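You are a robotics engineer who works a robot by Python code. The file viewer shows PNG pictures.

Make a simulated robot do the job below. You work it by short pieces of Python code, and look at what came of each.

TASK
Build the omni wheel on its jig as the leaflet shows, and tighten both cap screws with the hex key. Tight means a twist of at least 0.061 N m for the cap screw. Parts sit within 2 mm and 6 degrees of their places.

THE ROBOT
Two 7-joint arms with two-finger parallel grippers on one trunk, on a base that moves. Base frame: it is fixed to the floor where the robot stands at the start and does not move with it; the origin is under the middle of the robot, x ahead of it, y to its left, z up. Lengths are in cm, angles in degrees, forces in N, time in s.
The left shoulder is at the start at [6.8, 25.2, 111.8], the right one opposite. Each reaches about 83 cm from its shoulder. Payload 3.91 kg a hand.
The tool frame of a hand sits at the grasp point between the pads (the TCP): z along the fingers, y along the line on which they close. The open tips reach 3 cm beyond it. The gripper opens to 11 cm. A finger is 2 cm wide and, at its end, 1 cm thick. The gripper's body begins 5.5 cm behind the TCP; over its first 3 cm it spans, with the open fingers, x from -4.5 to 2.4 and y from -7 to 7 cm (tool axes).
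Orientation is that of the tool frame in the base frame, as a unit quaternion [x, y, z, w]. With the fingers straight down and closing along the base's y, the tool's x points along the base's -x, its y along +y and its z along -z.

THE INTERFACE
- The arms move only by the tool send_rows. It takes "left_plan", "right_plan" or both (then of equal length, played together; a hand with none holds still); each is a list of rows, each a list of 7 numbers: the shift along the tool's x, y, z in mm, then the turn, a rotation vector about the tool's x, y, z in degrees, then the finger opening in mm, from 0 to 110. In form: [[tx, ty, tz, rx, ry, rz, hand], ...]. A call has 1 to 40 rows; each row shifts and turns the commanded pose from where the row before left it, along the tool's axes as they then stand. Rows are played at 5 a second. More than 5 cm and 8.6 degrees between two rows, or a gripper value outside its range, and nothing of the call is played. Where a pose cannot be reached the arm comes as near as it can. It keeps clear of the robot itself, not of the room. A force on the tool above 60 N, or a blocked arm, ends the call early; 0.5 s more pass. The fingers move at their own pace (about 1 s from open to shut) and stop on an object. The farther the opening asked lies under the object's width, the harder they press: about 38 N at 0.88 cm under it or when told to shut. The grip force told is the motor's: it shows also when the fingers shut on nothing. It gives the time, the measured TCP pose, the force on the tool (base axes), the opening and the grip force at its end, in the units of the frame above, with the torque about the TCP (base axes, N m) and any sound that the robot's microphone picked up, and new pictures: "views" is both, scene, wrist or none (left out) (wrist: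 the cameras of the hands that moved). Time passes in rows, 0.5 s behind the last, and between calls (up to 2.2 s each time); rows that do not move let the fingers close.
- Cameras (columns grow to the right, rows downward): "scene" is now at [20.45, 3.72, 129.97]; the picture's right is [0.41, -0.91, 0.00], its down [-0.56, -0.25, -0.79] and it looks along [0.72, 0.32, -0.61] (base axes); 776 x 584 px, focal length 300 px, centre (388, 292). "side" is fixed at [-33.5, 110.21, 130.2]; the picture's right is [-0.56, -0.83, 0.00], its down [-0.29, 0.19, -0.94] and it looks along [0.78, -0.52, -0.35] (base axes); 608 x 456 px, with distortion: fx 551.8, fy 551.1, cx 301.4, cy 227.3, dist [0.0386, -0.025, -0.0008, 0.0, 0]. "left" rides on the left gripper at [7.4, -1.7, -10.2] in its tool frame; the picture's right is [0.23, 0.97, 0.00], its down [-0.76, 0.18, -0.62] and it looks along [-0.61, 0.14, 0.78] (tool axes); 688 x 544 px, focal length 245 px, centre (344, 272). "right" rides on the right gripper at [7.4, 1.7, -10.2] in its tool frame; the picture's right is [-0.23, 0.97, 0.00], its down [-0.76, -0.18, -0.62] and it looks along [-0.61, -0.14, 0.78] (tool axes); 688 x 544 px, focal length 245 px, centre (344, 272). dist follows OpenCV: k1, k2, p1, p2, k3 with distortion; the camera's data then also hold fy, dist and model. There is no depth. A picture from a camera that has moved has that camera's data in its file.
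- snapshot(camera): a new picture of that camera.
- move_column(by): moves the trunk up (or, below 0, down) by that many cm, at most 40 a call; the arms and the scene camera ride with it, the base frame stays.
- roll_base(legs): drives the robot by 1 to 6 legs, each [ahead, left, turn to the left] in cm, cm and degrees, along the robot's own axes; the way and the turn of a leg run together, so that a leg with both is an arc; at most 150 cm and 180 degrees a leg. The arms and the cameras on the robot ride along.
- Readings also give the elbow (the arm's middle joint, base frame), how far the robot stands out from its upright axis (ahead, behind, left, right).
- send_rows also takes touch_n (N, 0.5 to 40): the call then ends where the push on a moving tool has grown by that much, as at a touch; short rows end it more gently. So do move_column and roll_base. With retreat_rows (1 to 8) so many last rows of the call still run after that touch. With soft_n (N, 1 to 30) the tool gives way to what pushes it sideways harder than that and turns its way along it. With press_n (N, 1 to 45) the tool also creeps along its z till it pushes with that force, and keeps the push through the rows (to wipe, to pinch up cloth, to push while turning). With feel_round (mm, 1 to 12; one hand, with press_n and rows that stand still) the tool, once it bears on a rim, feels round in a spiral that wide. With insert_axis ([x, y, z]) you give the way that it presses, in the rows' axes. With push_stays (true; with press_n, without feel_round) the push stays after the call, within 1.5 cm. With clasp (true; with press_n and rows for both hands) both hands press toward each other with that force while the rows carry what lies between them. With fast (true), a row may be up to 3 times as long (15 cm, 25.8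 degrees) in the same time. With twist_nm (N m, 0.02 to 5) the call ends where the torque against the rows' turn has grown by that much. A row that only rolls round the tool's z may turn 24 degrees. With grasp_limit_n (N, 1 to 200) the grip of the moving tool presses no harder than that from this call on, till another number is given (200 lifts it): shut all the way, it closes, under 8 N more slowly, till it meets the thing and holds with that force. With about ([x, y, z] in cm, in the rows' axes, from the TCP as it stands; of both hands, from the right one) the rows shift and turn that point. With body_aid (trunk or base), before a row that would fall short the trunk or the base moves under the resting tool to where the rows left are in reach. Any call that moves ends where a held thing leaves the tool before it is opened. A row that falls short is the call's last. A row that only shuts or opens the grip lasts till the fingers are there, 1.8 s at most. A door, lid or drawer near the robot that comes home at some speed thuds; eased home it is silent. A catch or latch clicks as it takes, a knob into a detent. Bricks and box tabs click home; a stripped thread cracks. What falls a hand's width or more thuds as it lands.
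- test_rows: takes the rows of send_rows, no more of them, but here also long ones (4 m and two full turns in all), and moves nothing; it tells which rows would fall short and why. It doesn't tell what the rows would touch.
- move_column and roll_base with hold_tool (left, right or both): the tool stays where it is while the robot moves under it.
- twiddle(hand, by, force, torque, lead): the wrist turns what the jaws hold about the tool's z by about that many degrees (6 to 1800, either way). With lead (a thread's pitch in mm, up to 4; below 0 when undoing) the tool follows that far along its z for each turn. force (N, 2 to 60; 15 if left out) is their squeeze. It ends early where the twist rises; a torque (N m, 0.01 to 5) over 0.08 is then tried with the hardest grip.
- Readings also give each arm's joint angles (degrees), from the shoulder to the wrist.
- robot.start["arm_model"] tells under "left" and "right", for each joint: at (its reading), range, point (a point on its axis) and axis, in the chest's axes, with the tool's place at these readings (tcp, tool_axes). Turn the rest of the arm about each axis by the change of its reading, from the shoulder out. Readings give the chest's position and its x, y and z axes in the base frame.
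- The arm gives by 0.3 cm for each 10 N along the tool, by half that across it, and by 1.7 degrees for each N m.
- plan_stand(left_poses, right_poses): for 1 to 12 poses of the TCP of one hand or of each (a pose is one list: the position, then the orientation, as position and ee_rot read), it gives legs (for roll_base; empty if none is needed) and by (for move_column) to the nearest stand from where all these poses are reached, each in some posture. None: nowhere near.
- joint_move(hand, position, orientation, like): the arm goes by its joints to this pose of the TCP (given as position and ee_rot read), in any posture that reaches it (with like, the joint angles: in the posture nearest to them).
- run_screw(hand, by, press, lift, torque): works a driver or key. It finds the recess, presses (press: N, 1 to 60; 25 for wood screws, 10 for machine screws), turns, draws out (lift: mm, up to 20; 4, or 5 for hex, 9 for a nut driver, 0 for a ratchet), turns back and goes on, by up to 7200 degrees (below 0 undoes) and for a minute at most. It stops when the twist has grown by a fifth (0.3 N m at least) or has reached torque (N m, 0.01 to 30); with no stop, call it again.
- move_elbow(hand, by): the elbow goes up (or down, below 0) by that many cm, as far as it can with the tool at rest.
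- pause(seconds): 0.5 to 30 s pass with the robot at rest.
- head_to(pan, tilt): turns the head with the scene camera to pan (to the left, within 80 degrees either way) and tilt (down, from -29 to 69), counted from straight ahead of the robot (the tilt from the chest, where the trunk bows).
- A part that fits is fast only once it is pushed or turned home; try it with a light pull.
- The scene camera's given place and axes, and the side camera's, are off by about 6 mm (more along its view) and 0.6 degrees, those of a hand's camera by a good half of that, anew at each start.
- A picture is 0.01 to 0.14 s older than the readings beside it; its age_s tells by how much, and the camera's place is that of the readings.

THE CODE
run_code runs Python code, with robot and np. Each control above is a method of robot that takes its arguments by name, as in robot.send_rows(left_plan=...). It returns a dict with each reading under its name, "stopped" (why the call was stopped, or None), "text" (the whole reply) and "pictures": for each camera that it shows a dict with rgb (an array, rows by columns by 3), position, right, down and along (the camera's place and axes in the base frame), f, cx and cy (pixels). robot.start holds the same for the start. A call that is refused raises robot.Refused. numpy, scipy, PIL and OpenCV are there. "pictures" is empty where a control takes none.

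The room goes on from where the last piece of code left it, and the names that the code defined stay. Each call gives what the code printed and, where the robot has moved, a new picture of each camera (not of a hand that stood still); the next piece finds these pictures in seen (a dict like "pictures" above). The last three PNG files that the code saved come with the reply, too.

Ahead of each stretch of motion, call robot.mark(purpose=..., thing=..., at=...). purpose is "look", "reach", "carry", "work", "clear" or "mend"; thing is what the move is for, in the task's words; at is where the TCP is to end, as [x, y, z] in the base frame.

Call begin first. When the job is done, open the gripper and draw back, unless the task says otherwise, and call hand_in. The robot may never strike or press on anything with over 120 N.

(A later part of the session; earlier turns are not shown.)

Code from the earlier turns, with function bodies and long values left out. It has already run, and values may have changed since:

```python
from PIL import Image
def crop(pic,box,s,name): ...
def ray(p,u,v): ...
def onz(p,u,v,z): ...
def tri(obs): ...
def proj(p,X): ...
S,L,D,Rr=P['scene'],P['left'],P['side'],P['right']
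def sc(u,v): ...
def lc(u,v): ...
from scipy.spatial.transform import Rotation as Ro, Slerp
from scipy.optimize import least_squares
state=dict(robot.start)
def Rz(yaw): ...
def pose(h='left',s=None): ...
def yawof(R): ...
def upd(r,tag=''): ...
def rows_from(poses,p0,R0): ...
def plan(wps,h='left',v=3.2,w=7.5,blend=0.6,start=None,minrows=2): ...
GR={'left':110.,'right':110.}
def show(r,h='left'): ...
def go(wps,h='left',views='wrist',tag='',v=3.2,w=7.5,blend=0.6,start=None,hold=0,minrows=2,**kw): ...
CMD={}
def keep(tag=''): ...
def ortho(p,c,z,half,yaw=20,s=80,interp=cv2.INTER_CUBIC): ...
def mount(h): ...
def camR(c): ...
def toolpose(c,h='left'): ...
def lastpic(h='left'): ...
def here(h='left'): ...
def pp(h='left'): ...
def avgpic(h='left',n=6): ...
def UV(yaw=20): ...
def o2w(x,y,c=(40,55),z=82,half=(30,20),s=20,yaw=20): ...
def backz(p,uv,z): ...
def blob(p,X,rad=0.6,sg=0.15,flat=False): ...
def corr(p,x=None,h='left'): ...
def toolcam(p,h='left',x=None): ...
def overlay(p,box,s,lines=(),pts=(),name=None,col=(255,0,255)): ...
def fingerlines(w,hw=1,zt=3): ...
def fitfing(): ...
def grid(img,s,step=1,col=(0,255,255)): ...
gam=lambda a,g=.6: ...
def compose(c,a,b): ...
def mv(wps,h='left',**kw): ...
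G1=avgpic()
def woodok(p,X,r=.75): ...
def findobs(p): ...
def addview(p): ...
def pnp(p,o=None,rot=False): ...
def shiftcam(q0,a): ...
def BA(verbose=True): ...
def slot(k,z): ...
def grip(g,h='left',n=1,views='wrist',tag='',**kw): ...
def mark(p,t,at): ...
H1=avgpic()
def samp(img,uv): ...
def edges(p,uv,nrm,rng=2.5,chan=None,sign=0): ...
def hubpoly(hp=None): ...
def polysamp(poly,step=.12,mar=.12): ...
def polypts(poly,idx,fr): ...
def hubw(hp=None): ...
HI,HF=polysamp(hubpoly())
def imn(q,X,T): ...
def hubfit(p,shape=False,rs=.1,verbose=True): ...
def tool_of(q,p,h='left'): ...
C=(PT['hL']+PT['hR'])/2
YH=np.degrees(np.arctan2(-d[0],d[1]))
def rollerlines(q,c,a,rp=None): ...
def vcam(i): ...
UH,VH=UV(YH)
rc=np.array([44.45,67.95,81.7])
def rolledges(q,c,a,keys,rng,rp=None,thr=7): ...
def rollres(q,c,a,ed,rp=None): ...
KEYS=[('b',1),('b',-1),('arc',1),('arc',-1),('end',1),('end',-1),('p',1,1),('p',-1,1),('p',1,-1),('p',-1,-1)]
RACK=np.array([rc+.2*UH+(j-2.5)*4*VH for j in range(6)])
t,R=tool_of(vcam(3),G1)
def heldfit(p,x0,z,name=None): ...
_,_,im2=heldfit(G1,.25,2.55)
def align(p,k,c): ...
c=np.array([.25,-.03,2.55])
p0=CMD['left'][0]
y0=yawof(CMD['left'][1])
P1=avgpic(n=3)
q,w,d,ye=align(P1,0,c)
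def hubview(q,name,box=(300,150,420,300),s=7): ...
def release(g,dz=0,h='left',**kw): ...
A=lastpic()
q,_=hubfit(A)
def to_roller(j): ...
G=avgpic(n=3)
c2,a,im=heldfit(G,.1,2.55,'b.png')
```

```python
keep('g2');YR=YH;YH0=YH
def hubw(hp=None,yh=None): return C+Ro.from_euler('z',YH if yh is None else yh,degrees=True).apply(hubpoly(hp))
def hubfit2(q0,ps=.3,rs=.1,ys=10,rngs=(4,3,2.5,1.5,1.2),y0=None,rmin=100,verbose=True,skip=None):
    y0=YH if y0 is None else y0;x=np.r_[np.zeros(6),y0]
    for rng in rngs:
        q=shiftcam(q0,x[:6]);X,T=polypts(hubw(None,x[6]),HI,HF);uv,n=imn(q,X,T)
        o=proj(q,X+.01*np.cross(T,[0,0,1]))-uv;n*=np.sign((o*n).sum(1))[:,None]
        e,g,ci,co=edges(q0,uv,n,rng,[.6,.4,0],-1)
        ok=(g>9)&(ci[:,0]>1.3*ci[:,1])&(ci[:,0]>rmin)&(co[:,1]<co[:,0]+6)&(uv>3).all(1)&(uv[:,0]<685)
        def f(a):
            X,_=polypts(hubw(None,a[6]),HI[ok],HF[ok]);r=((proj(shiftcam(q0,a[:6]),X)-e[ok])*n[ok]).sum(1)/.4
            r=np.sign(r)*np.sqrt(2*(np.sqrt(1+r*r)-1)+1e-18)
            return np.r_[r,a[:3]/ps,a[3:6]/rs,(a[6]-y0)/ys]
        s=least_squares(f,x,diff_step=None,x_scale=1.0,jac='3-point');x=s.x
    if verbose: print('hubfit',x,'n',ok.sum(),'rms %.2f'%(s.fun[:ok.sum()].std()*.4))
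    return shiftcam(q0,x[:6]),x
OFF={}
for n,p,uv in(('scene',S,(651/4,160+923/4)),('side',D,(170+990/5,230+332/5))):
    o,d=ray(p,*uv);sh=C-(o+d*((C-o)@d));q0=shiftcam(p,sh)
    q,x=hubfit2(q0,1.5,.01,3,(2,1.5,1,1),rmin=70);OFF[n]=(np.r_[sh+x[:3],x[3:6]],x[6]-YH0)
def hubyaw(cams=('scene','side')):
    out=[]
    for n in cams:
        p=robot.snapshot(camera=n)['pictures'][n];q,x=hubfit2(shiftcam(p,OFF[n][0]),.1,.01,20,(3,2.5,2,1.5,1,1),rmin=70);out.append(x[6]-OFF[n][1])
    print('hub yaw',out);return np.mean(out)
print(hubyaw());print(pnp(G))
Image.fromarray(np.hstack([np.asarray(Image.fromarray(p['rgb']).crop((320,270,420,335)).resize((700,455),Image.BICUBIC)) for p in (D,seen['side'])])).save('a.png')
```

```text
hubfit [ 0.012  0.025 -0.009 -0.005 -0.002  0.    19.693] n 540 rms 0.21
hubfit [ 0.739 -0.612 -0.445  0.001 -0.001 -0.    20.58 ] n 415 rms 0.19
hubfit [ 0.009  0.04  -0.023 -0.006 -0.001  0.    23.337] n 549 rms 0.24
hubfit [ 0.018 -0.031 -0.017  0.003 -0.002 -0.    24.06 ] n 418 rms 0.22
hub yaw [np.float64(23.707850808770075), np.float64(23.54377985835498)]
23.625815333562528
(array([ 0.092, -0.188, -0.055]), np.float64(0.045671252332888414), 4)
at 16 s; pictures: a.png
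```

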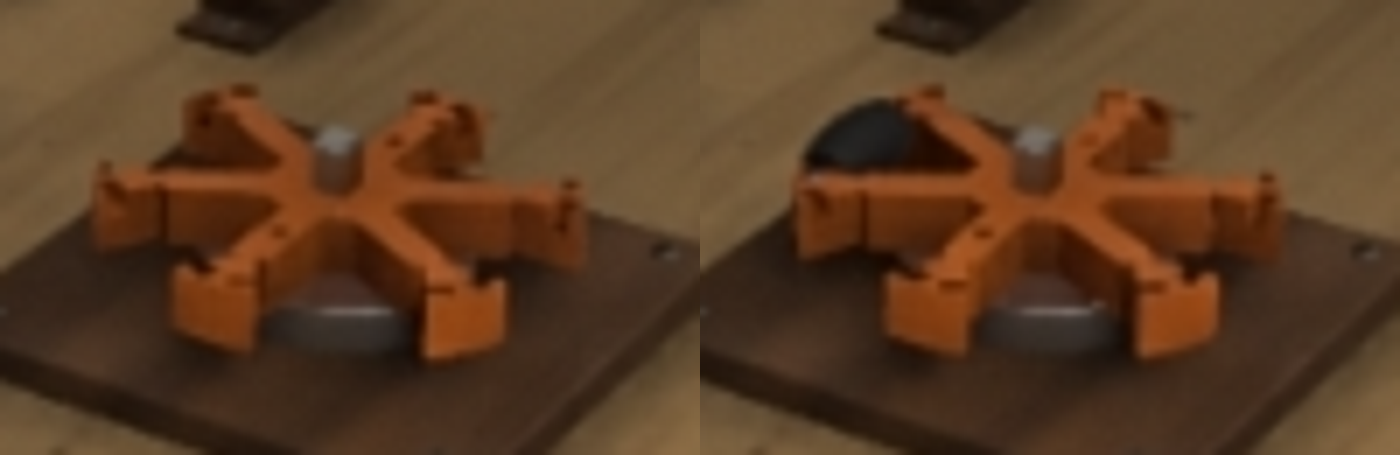

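```python
YH=23.65
def truepose(p):
    a,sd,n=pnp(p);return tool_of(shiftcam(corr(p),a),p),n
def slotyaw(k): return YH+{0:90,1:-30,2:30,3:90,4:-30,5:30}[k]
def align(p,k,c):
    global YH
    q,x=hubfit2(corr(p),.3,.12,2);YH=x[6];t,R=tool_of(q,p);w=t+R.apply(c);d=slot(k,w[2])-w
    ye=(YH+60*k+90-yawof(R)+90)%180-90
    print('roller at',w,'need',d,'in tool',R.inv().apply(d),'yaw need %.2f'%ye,'true-cmd',t-CMD['left'][0]);return q,w,d,ye
def pick_carry(j,k,G):
    global c,HV
    (t,R),n=truepose(G);zt=t[2]-81.7 if n>=3 else 2.57;print('zt',zt,n,t-CMD['left'][0])
    c,a,im=heldfit(G,.08,zt);c[0]-=.02;c[1]=-.035
    grip(0,grasp_limit_n=15,views=None);assert 1.8<state['left_grip_width']<2.15
    g=CMD['left'][0];y=slotyaw(k);s=slot(k,0)-Rz(y).apply([c[0],c[1],0])
    mark('carry','roller %d'%(j+1),s+[0,0,86.2])
    mid=(g+s)/2;mid[2]=89.7
    mv([(g+[0,0,3.5],YR,0),(mid,(YR+y)/2,0),(s+[0,0,89.4],y,0),(s+[0,0,87.4],y,0)],tag='h',blend=.45,v=2.8)
    HV=avgpic(n=4);c2,a,im=heldfit(HV,c[0]+.04,zt);c=c2-[.04,0,0]
    q,w,d,ye=align(HV,k,c)
    Image.fromarray(np.hstack([im,hubview(q,None,(310,175,385,290),8)])).save('a.png');return q,w,d,ye
q,w,d,ye=pick_carry(1,1,G)
grid(gam(ortho(q,C,C[2],7,yaw=YH,s=80),.8),80).save('b.png')
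```

```text
zt 2.5741913304130293 4 [ 0.009 -0.037  0.074]
held [0.088 0.016 0.563] {('arc', 1): -0.1, ('arc', -1): 0.2, ('end', 1): 1.3, ('end', -1): -0.2, ('p', 1, 1): -0.4, ('p', -1, 1): 0.3, ('p', 1, -1): 0.1, ('p', -1, -1): -0.2}
t 16.6 pos [46.6  62.38 84.24] yaw 20.39 zaxis [-0.13  0.09] F [-0.4, -0.4, 0.4] T [-0.01, -0.01, 0.02] w 1.95 13.4 stop None
   > left joints allow a turn about the tool's z of: [180.0, -180.0]
t 18.9 pos [33.29 56.06 87.6 ] yaw -6.19 zaxis [ 0.11 -0.12] F [0.9, 0.2, 0.2] T [0.02, 0.01, 0.02] w 1.95 13.4 stop None
   > left joints allow a turn about the tool's z of: [170.0, -170.0]
  cam-based [33.232 55.893 87.446] yaw -6.08 tilt [ 0.06 -0.13]
  err [-0.217 -0.178  0.046] [-0.128 -0.058  0.268]
held [ 0.064 -0.03   0.447] {('arc', 1): -0.2, ('arc', -1): 0.6, ('end', 1): 1.0, ('end', -1): -0.5, ('p', 1, 1): -0.4, ('p', -1, 1): -0.3, ('p', 1, -1): 0.6, ('p', -1, -1): -0.4}
hubfit [ 0.227  0.113 -0.032 -0.112 -0.01   0.005 23.704] n 476 rms 0.21
roller at [33.437 55.95  84.839] need [-0.065  0.094  0.   ] in tool [ 0.074  0.087 -0.   ] yaw need -0.22 true-cmd [ 0.012 -0.082  0.013]
at 19 s; pictures: scene, left, side, a.png, b.png
```

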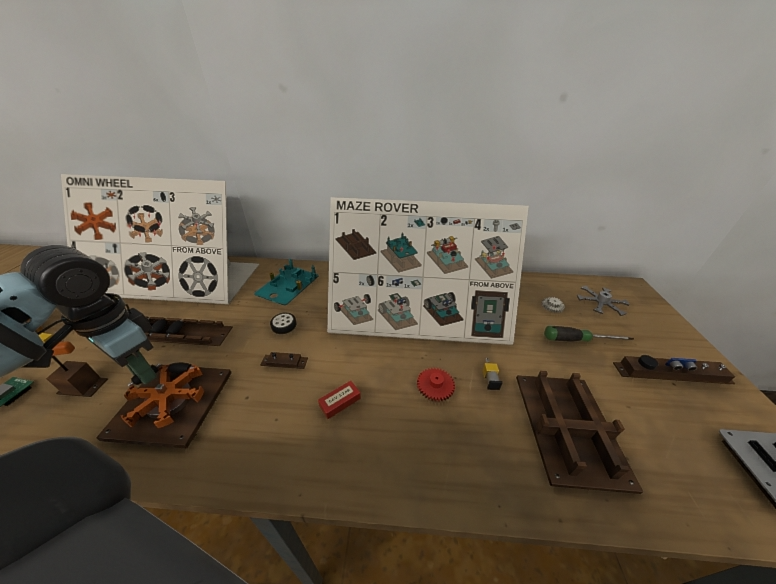

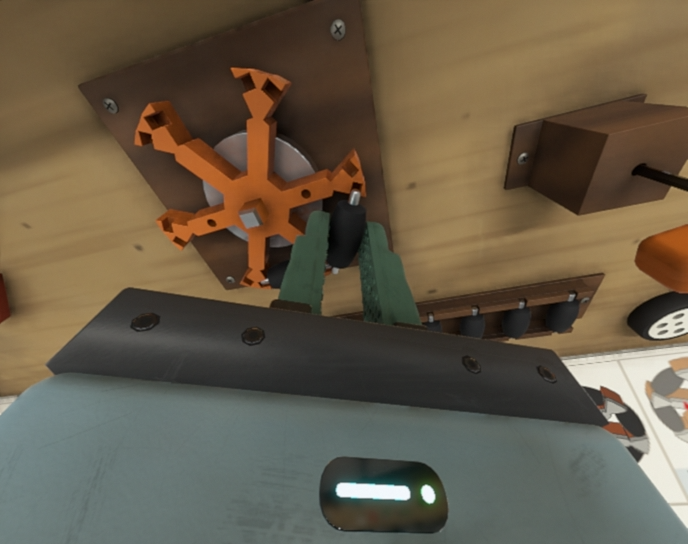

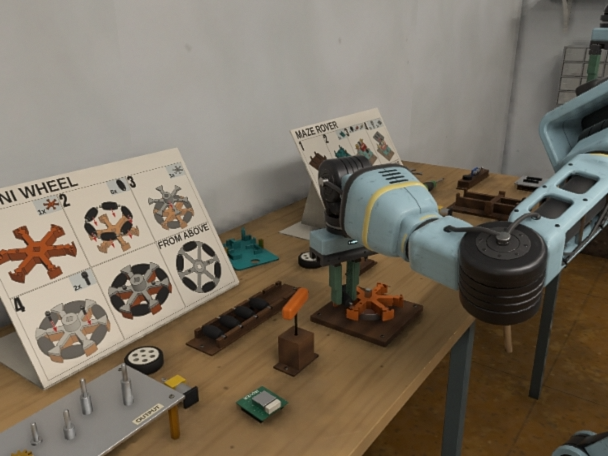

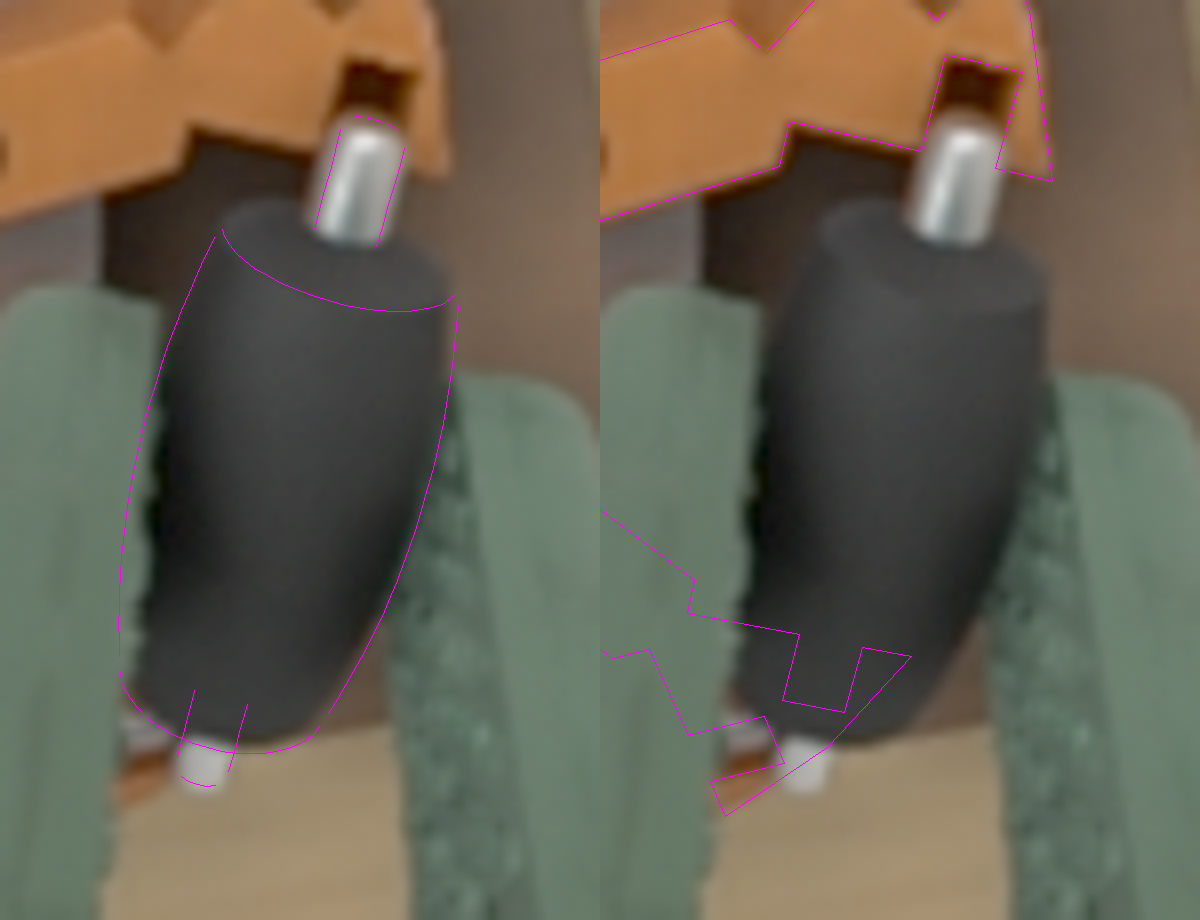

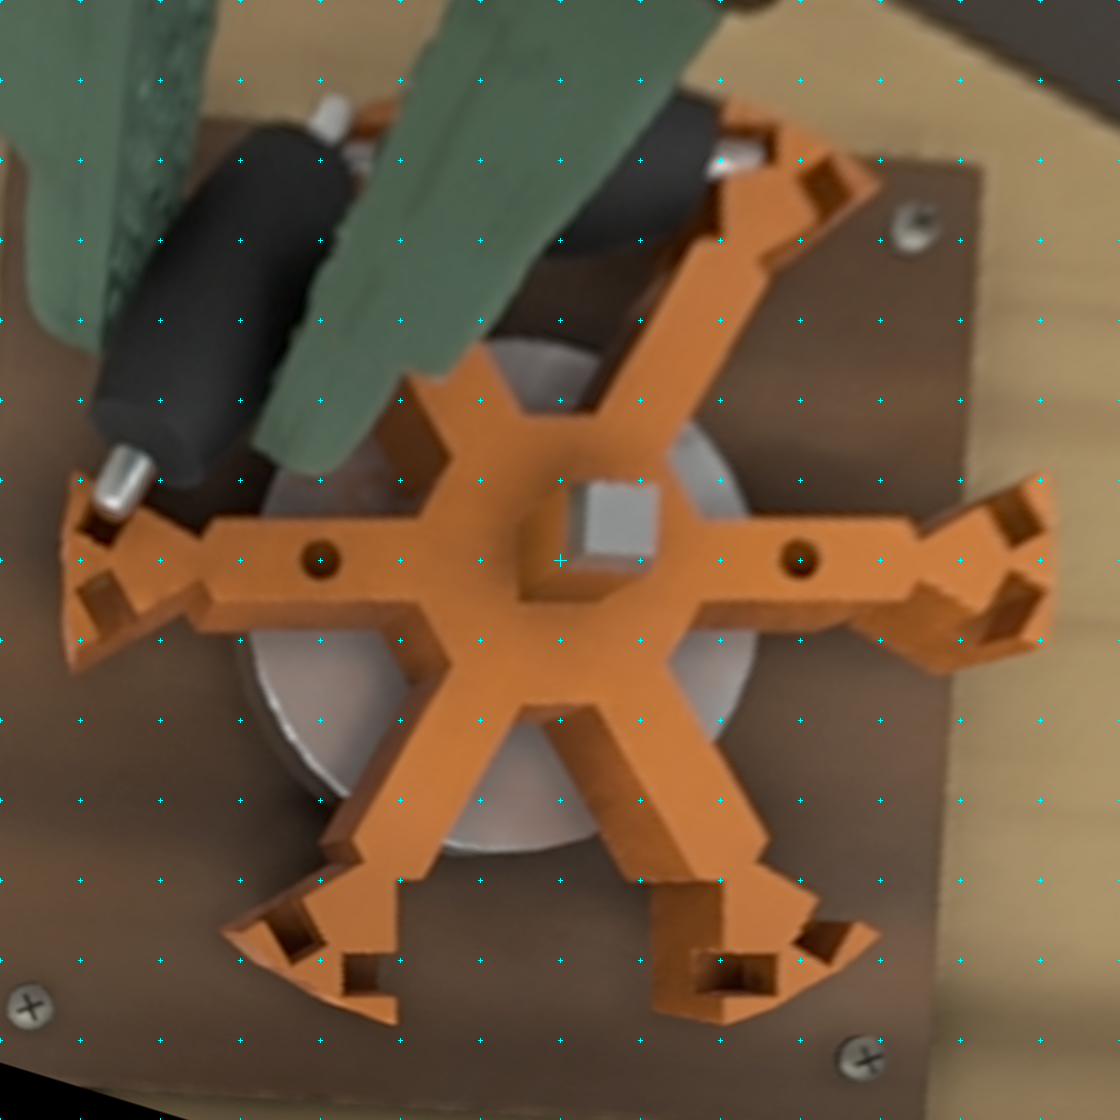

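```python
def lower(k,w,d,ye):
    p0=CMD['left'][0];y0=yawof(CMD['left'][1]);assert np.linalg.norm(d)<.5 and abs(ye)<2
    r=mv([(p0+d+[0,0,-.25],y0+ye,0),(p0+d+[0,0,83.66-w[2]],y0+ye,0)],v=.5,blend=.2,touch_n=5,tag='p')
    Pv=avgpic(n=3);c2,a,im=heldfit(Pv,c[0]+.04,c[2]);q,w,d,ye=align(Pv,k,c)
    im=hubview(q,None,(310,175,385,290),8)
    ok=(not r['stopped']) and r['left_force'][2]<4 and np.linalg.norm(c2-c-[.04,0,0])<.06 and w[2]<83.85
    if ok:
        release(23.3);A=lastpic();q,w,d,ye=align(A,k,c);im=np.hstack([im,hubview(q,None,(310,175,385,290),8)])
    Image.fromarray(np.asarray(im)).save('c.png');return ok and state['left_grip_width']>2.2
ok=lower(1,w,d,ye);print(ok)
if ok:
    r=to_roller(2);G=avgpic(n=3);heldfit(G,.1,2.57,'b.png');print(hubyaw())
```

```text
t 20.3 pos [33.3  56.17 86.24] yaw -6.42 zaxis [0. 0.] F [-0.2, -0.2, -0.6] T [0.01, -0.03, 0.0] w 1.95 13.3 stop None
   > left joints allow a turn about the tool's z of: [170.0, -180.0]
  cam-based [33.222 56.098 86.321] yaw -6.47 tilt [ 0.02 -0.1 ]
  err [-0.163 -0.068  0.1  ] [-0.1   -0.022  0.101]
held [ 0.059 -0.071  1.413] {('arc', 1): -0.2, ('arc', -1): 0.4, ('end', -1): -0.5, ('p', 1, 1): -0.8, ('p', -1, 1): 0.4, ('p', -1, -1): 0.4}
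hubfit [ 0.179  0.036 -0.088 -0.17  -0.004  0.004 23.403] n 481 rms 0.21
roller at [33.375 56.065 83.658] need [ 0.024 -0.024  0.   ] in tool [-0.027 -0.021  0.   ] yaw need -0.13 true-cmd [ 0.017 -0.06   0.01 ]
t 21.4 pos [33.27 56.09 86.43] yaw -6.42 zaxis [0. 0.] F [-0.2, -0.2, 0.7] T [0.04, 0.0, -0.01] w 2.38 0.1 stop None
   > left joints allow a turn about the tool's z of: [170.0, -180.0]
hubfit [ 0.235  0.077 -0.018  0.     0.004  0.004 23.62 ] n 492 rms 0.23
roller at [33.296 56.064 83.647] need [ 0.084 -0.02   0.   ] in tool [-0.085 -0.011  0.   ] yaw need 0.14 true-cmd [-0.065 -0.067  0.   ]
True
t 23.9 pos [45.23 66.22 84.35] yaw 23.77 zaxis [-0.06 -0.25] F [-0.4, -0.2, -0.2] T [0.03, 0.01, -0.04] w 2.98 0.0 stop None
   > left joints allow a turn about the tool's z of: [180.0, -180.0]
  cam-based [45.215 66.111 84.386] yaw 23.70 tilt [-0.03 -0.26]
  err [-0.109 -0.029  0.186] [-0.262  0.032  0.075]
held [ 0.159 -0.015  3.822] {('arc', 1): -0.1, ('arc', -1): 0.3, ('end', -1): -0.2, ('p', 1, 1): -0.2, ('p', -1, 1): 0.3, ('p', 1, -1): 0.2, ('p', -1, -1): -0.0}
hubfit [ 0.011  0.025 -0.01  -0.006 -0.001 -0.    23.23 ] n 540 rms 0.24
hubfit [-0.014  0.002  0.003  0.002 -0.002 -0.    24.028] n 418 rms 0.23
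hub yaw [np.float64(23.600560713950085), np.float64(23.511850697948944)]
23.556205705949516
at 24 s; pictures: scene, left, side, c.png, b.png
```

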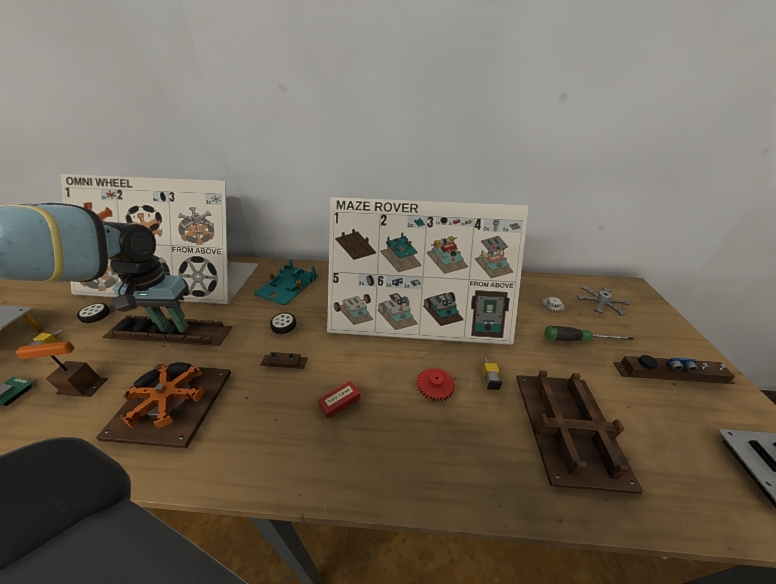

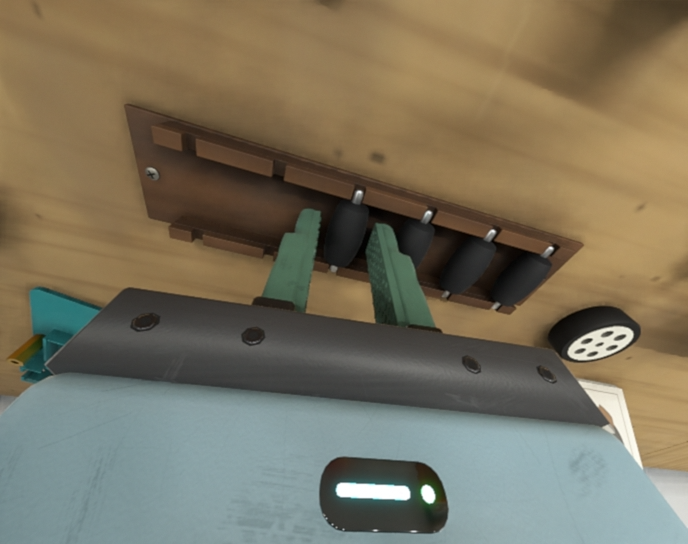

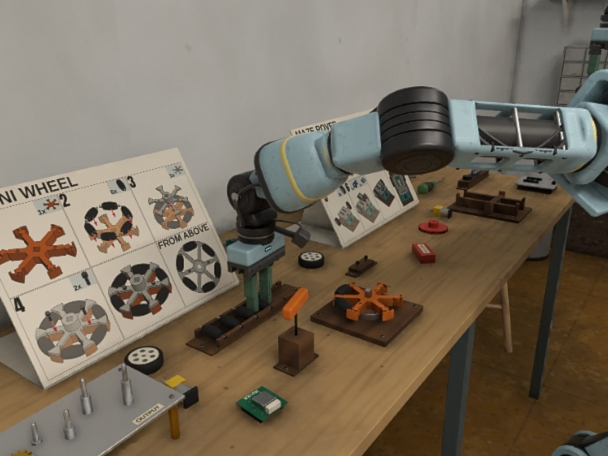

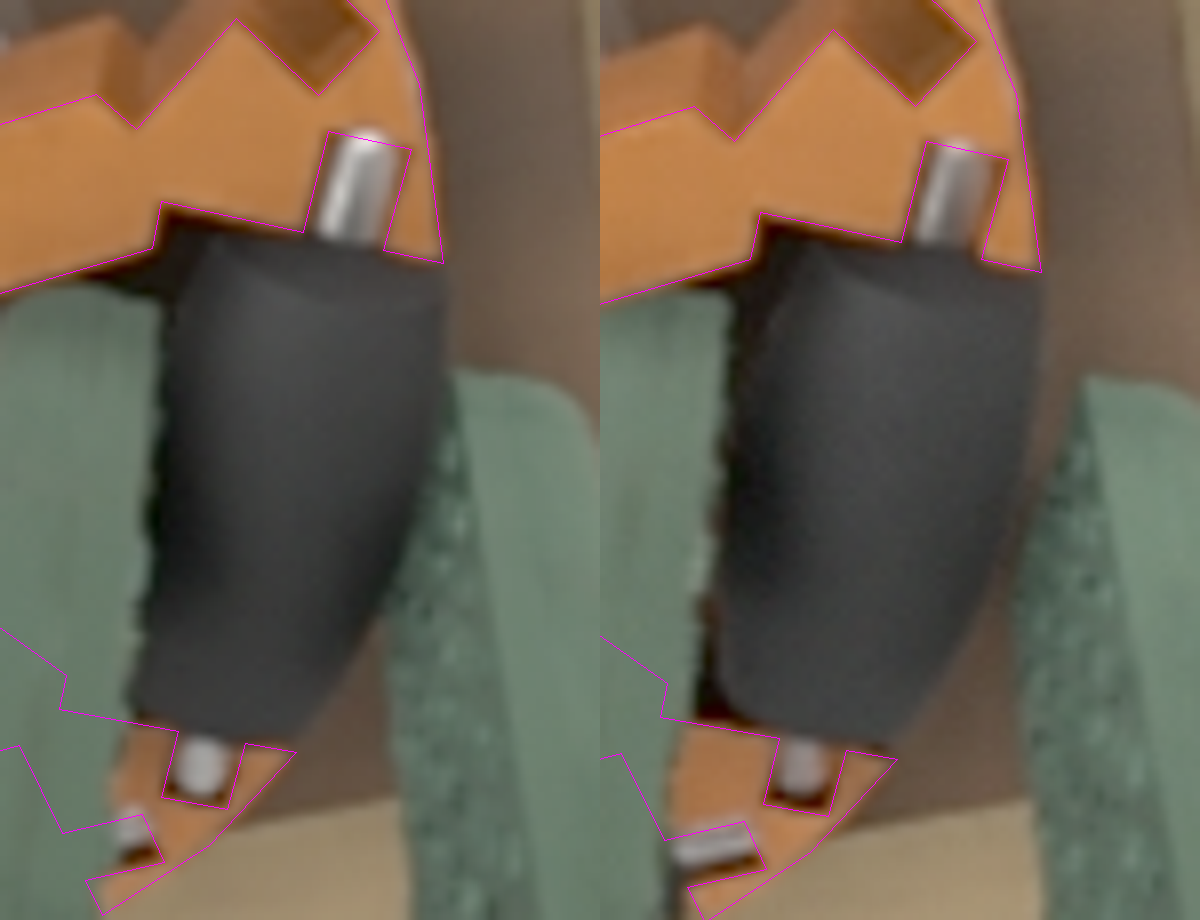

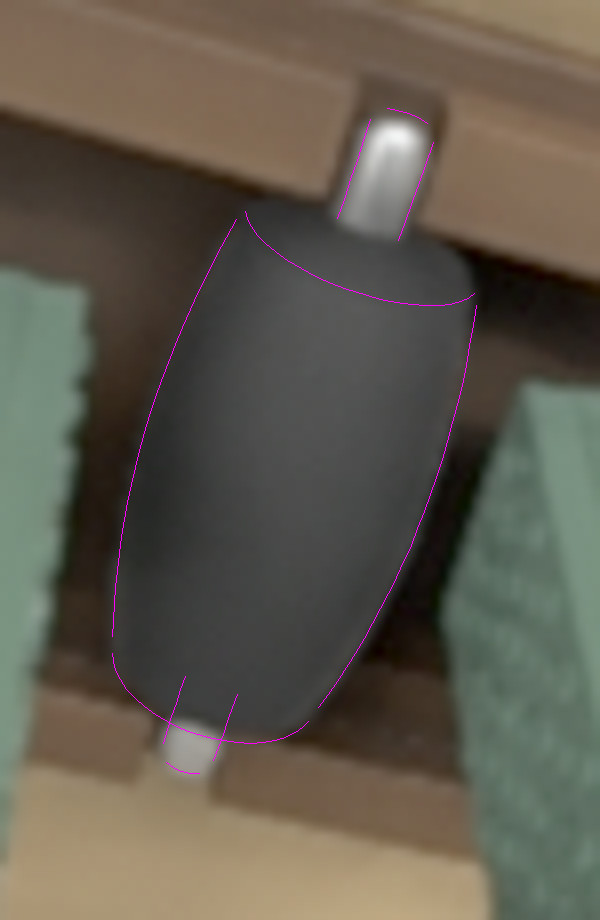

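```python
YR=19.9
def gpos(j):
    g=RACK[j]-.07*UH;g[2]=84.15;return g
def to_roller(j,via=None):
    p,R=CMD['left'];y=yawof(R);g=gpos(j)
    mark('reach','roller %d'%(j+1),g)
    mid=(p+g)/2 if via is None else np.array(via,float);mid[2]=89.8
    return mv([([p[0],p[1],89.3],y,GR['left']),(mid,(y+YR)/2,29),(g+[0,0,3.6],YR,29),(g+[0,0,2],YR,29),(g,YR,29)],tag='g',blend=.45,v=2.8)
def pick_carry(j,k,G,via=None,pre=None):
    global c,HV
    rows=[[0,0,0,0,0,0,0]]
    if pre is not None: rows=rows_from([(pre[0],Rz(pre[1]),GR['left'])],*CMD['left'])+rows;CMD['left']=(pre[0],Rz(pre[1]))
    r=upd(robot.send_rows(left_plan=rows,grasp_limit_n=15,views='wrist'),'c');GR['left']=0;show(r)
    assert 1.8<state['left_grip_width']<2.15
    G=avgpic(n=3)
    try:(t,R),n=truepose(G)
    except Exception: t,n=CMD['left'][0],0
    zt=t[2]-81.7 if n>=3 else CMD['left'][0][2]+.07-81.7;print('zt',zt,n,t-CMD['left'][0])
    c,a,im=heldfit(G,.05,zt);c[0]-=.01;c[1]=-.035
    g=CMD['left'][0];y=slotyaw(k);s=slot(k,0)-Rz(y).apply([c[0],c[1],0])
    mark('carry','roller %d'%(j+1),s+[0,0,86.2])
    mid=(g+s)/2 if via is None else np.array(via,float);mid[2]=89.7
    mv([(g+[0,0,3.5],YR,0),(mid,(YR+y)/2,0),(s+[0,0,89.4],y,0),(s+[0,0,87.35],y,0)],tag='h',blend=.45,v=2.8)
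    HV=avgpic(n=4);c2,a,im=heldfit(HV,c[0]+.01,zt);c=c2-[.01,0,0];c[1]=(c[1]-.035)/2
    q,w,d,ye=align(HV,k,c)
    Image.fromarray(np.hstack([im,hubview(q,None,(310,175,385,290),8)])).save('a.png');return q,w,d,ye
# hex key handle, for clearance
Sq=shiftcam(S,OFF['scene'][0])
print('handle ends',tri([(vcam(0),230+1065/3,20+277/3),(vcam(1),662,267)]),tri([(vcam(0),230+835/3,20+358/3),(vcam(1),546,267)]))
print('hole',tri([(vcam(0),230+860/3,20+303/3),(vcam(1),549.5,231.5),(q,638,169.5)]))
p=CMD['left'][0]-.08*UH
q,w,d,ye=pick_carry(2,2,G,via=(38.5,57.5,0),pre=(p,YR))
```

```text
handle ends (array([25.889, 72.35 , 90.772]), [0.09035601939136001, 0.09035601939136155]) (array([30.146, 66.562, 89.951]), [0.07509284245733945, 0.07509284245734973])
hole (array([28.192, 69.582, 84.681]), [0.006450109279715115, 0.04436899062164709, 0.047201188882281406])
t 24.9 pos [45.21 66.14 84.39] yaw 20.04 zaxis [ 0.04 -0.23] F [0.3, -0.2, 0.2] T [-0.04, 0.0, -0.01] w 1.93 13.7 stop None
   > left joints allow a turn about the tool's z of: [180.0, -190.0]
zt 2.621738700474893 3 [0.022 0.012 0.122]
held [ 0.047 -0.048  0.505] {('arc', 1): -0.2, ('arc', -1): 0.1, ('end', -1): -0.2, ('p', 1, 1): -0.3, ('p', -1, 1): 0.2, ('p', 1, -1): -0.0, ('p', -1, -1): -0.0}
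t 27.7 pos [28.45 54.02 87.47] yaw 53.49 zaxis [0.2 0.1] F [-0.2, -1.1, 0.0] T [-0.02, -0.01, 0.02] w 1.93 13.9 stop None
   > left joints allow a turn about the tool's z of: [230.0, -110.0]
  cam-based [28.624 53.908 87.341] yaw 53.57 tilt [0.12 0.04]
  err [ 0.015 -0.102 -0.009] [ 0.037 -0.12  -0.049]
held [ 0.097 -0.08   0.426] {('arc', 1): -0.8, ('arc', -1): 0.3, ('end', -1): -0.8, ('p', 1, 1): 0.5, ('p', -1, 1): -0.6, ('p', 1, -1): -0.4, ('p', -1, -1): -0.2}
hubfit [-0.043  0.096  0.03  -0.028 -0.034  0.002 23.626] n 472 rms 0.21
roller at [28.588 53.896 84.748] need [0.028 0.064 0.   ] in tool [-0.068  0.016  0.   ] yaw need 0.05 true-cmd [-0.023 -0.011  0.02 ]
at 28 s; pictures: scene, left, side, a.png
```

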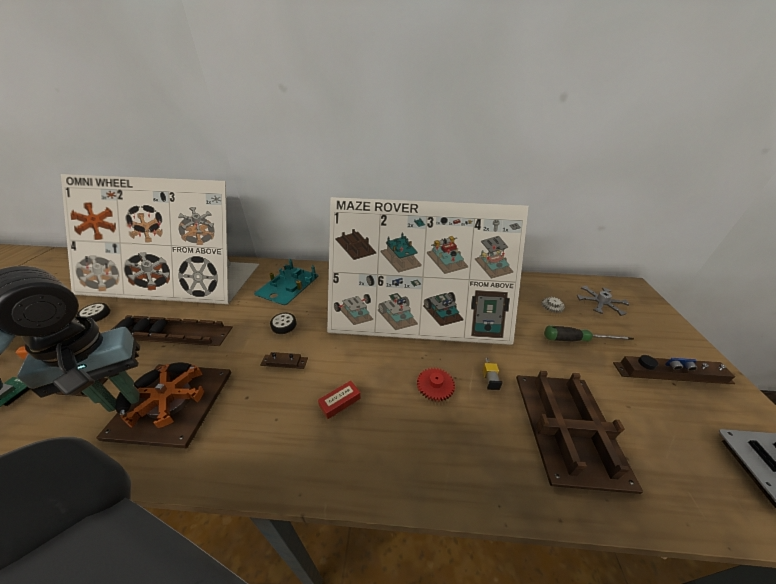

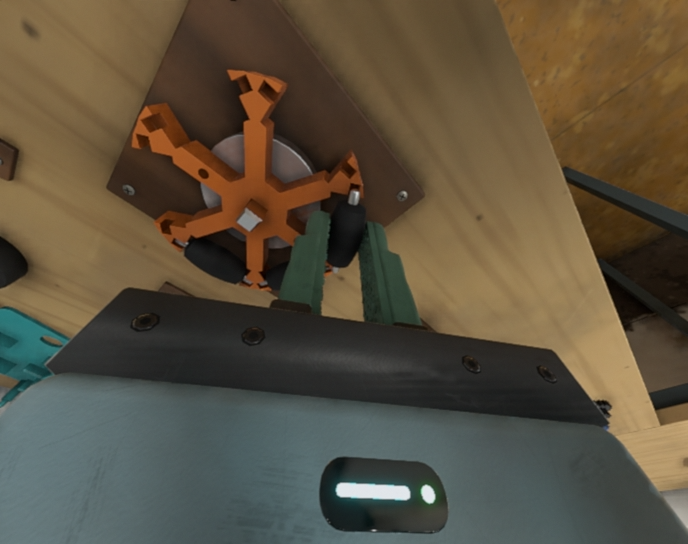

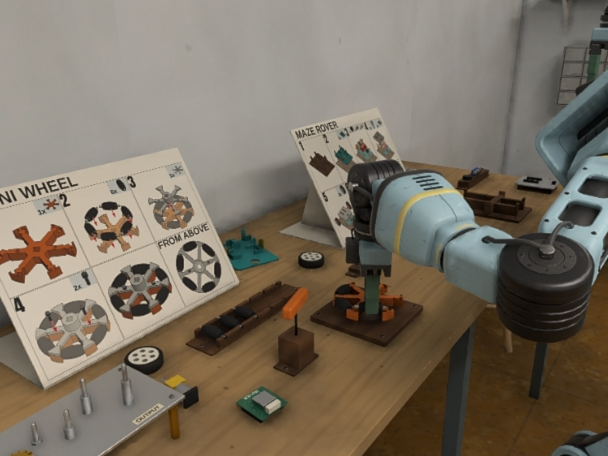

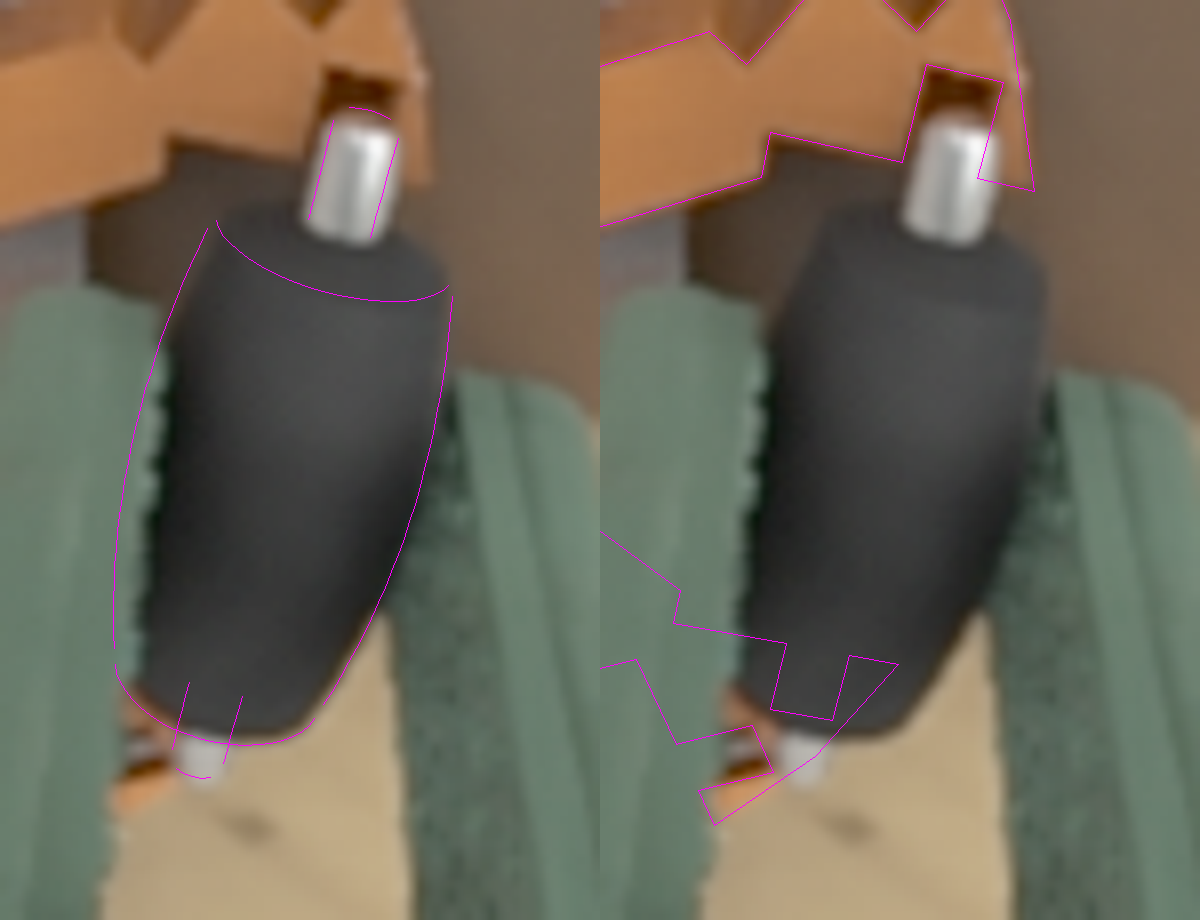

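```python
def lower(k,w,d,ye):
    p0=CMD['left'][0];y0=yawof(CMD['left'][1]);assert np.linalg.norm(d)<.5 and abs(ye)<2
    r=mv([(p0+d+[0,0,-.25],y0+ye,0),(p0+d+[0,0,83.66-w[2]],y0+ye,0)],v=.5,blend=.2,touch_n=5,tag='p')
    Pv=avgpic(n=3);c2,a,im=heldfit(Pv,c[0]+.02,c[2]);q,w,d,ye=align(Pv,k,c)
    im=hubview(q,None,(310,175,385,290),8)
    ok=(not r['stopped']) and r['left_force'][2]<4 and np.linalg.norm(c2-c-[.02,0,0])<.075 and w[2]<83.85
    if ok:
        release(23.2);A=lastpic();q,w,d,ye=align(A,k,c);im=np.hstack([im,hubview(q,None,(310,175,385,290),8)])
    Image.fromarray(np.asarray(im)).save('c.png');return ok and state['left_grip_width']>2.2
def pick_carry(j,k,via=None):
    global c,HV
    grip(0,grasp_limit_n=15,tag='c')
    assert 1.8<state['left_grip_width']<2.15
    G=avgpic(n=3)
    try:(t,R),n=truepose(G)
    except Exception: t,n=CMD['left'][0],0
    zt=t[2]-81.7 if n>=3 else CMD['left'][0][2]+.09-81.7;print('zt',zt,n,t-CMD['left'][0])
    c,a,im=heldfit(G,.05,zt);c[0]-=.01;c[1]=-.04
    g=CMD['left'][0];y=slotyaw(k);s=slot(k,0)-Rz(y).apply([c[0],c[1],0])
    mark('carry','roller %d'%(j+1),s+[0,0,86.2])
    mid=(g+s)/2 if via is None else np.array(via,float);mid[2]=89.7
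    mv([(g+[0,0,3.5],YR,0),(mid,(YR+y)/2,0),(s+[0,0,89.4],y,0),(s+[0,0,87.35],y,0)],tag='h',blend=.45,v=2.8)
    HV=avgpic(n=4);c2,a,im=heldfit(HV,c[0]+.01,zt);assert abs(c2[0]-c[0])<.12
    q,w,d,ye=align(HV,k,c)
    Image.fromarray(np.hstack([im,hubview(q,None,(310,175,385,290),8)])).save('a.png');return q,w,d,ye
c=np.array([.04,-.04,2.62]);q,w,d,ye=align(HV,2,c)
ok=lower(2,w,d,ye);print(ok)
if ok:
    r=to_roller(3,via=(39.5,59.5,0));G=avgpic(n=3);heldfit(G,.05,2.57,'b.png');print(hubyaw())
```

```text
hubfit [-0.043  0.096  0.03  -0.028 -0.034  0.002 23.625] n 472 rms 0.21
roller at [28.601 53.944 84.75 ] need [0.014 0.016 0.   ] in tool [-0.021 -0.002  0.   ] yaw need 0.05 true-cmd [-0.023 -0.011  0.02 ]
t 28.9 pos [28.55 54.14 86.3 ] yaw 53.49 zaxis [0.2 0.1] F [-0.6, -1.6, -0.1] T [0.03, -0.01, 0.06] w 1.93 13.4 stop None
   > left joints allow a turn about the tool's z of: [230.0, -110.0]
  cam-based [28.491 53.935 86.248] yaw 53.64 tilt [ 0.15 -0.  ]
  err [-0.132 -0.092 -0.012] [-0.002 -0.153 -0.034]
held [ 0.065 -0.097  0.445] {('arc', 1): -0.2, ('arc', -1): 0.5, ('end', 1): 1.1, ('end', -1): -0.3, ('p', 1, 1): 0.3, ('p', -1, 1): -0.1, ('p', 1, -1): -0.1, ('p', -1, -1): 0.2}
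hubfit [ 0.097  0.091  0.009 -0.002 -0.058  0.001 23.468] n 487 rms 0.23
roller at [28.617 53.969 83.639] need [0.007 0.002 0.   ] in tool [-0.006 -0.005  0.   ] yaw need -0.17 true-cmd [-0.025 -0.001 -0.001]
t 29.5 pos [28.54 54.14 86.29] yaw 53.49 zaxis [0.2 0.1] F [-0.4, -0.4, -0.6] T [0.0, 0.0, -0.04] w 2.36 0.0 stop None
   > left joints allow a turn about the tool's z of: [230.0, -110.0]
hubfit [ 0.097  0.088  0.01   0.021 -0.045  0.001 23.468] n 491 rms 0.24
roller at [28.613 53.971 83.643] need [0.011 0.    0.   ] in tool [-0.007 -0.008  0.   ] yaw need -0.18 true-cmd [-0.027 -0.001  0.002]
True
t 32.6 pos [43.76 69.98 84.28] yaw 20.15 zaxis [-0.13  0.09] F [-0.4, 0.9, 0.4] T [-0.02, -0.05, -0.01] w 2.98 0.1 stop None
   > left joints allow a turn about the tool's z of: [170.0, -180.0]
  cam-based [43.775 69.884 84.242] yaw 20.18 tilt [-0.24 -0.02]
  err [-0.111  0.011  0.092] [-0.015  0.244  0.283]
held [-0.041 -0.058  0.701] {('arc', 1): 0.0, ('arc', -1): 0.1, ('end', 1): 1.3, ('end', -1): -0.3, ('p', 1, 1): -0.2, ('p', -1, 1): 0.2, ('p', -1, -1): -0.1}
hubfit [ 0.014  0.025 -0.026 -0.006 -0.001 -0.    23.054] n 541 rms 0.24
hubfit [ 0.002 -0.012 -0.007  0.003 -0.001 -0.    23.856] n 436 rms 0.22
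hub yaw [np.float64(23.42464381617935), np.float64(23.340011285735923)]
23.382327550957637
at 33 s; pictures: scene, left, side, c.png, b.png
```

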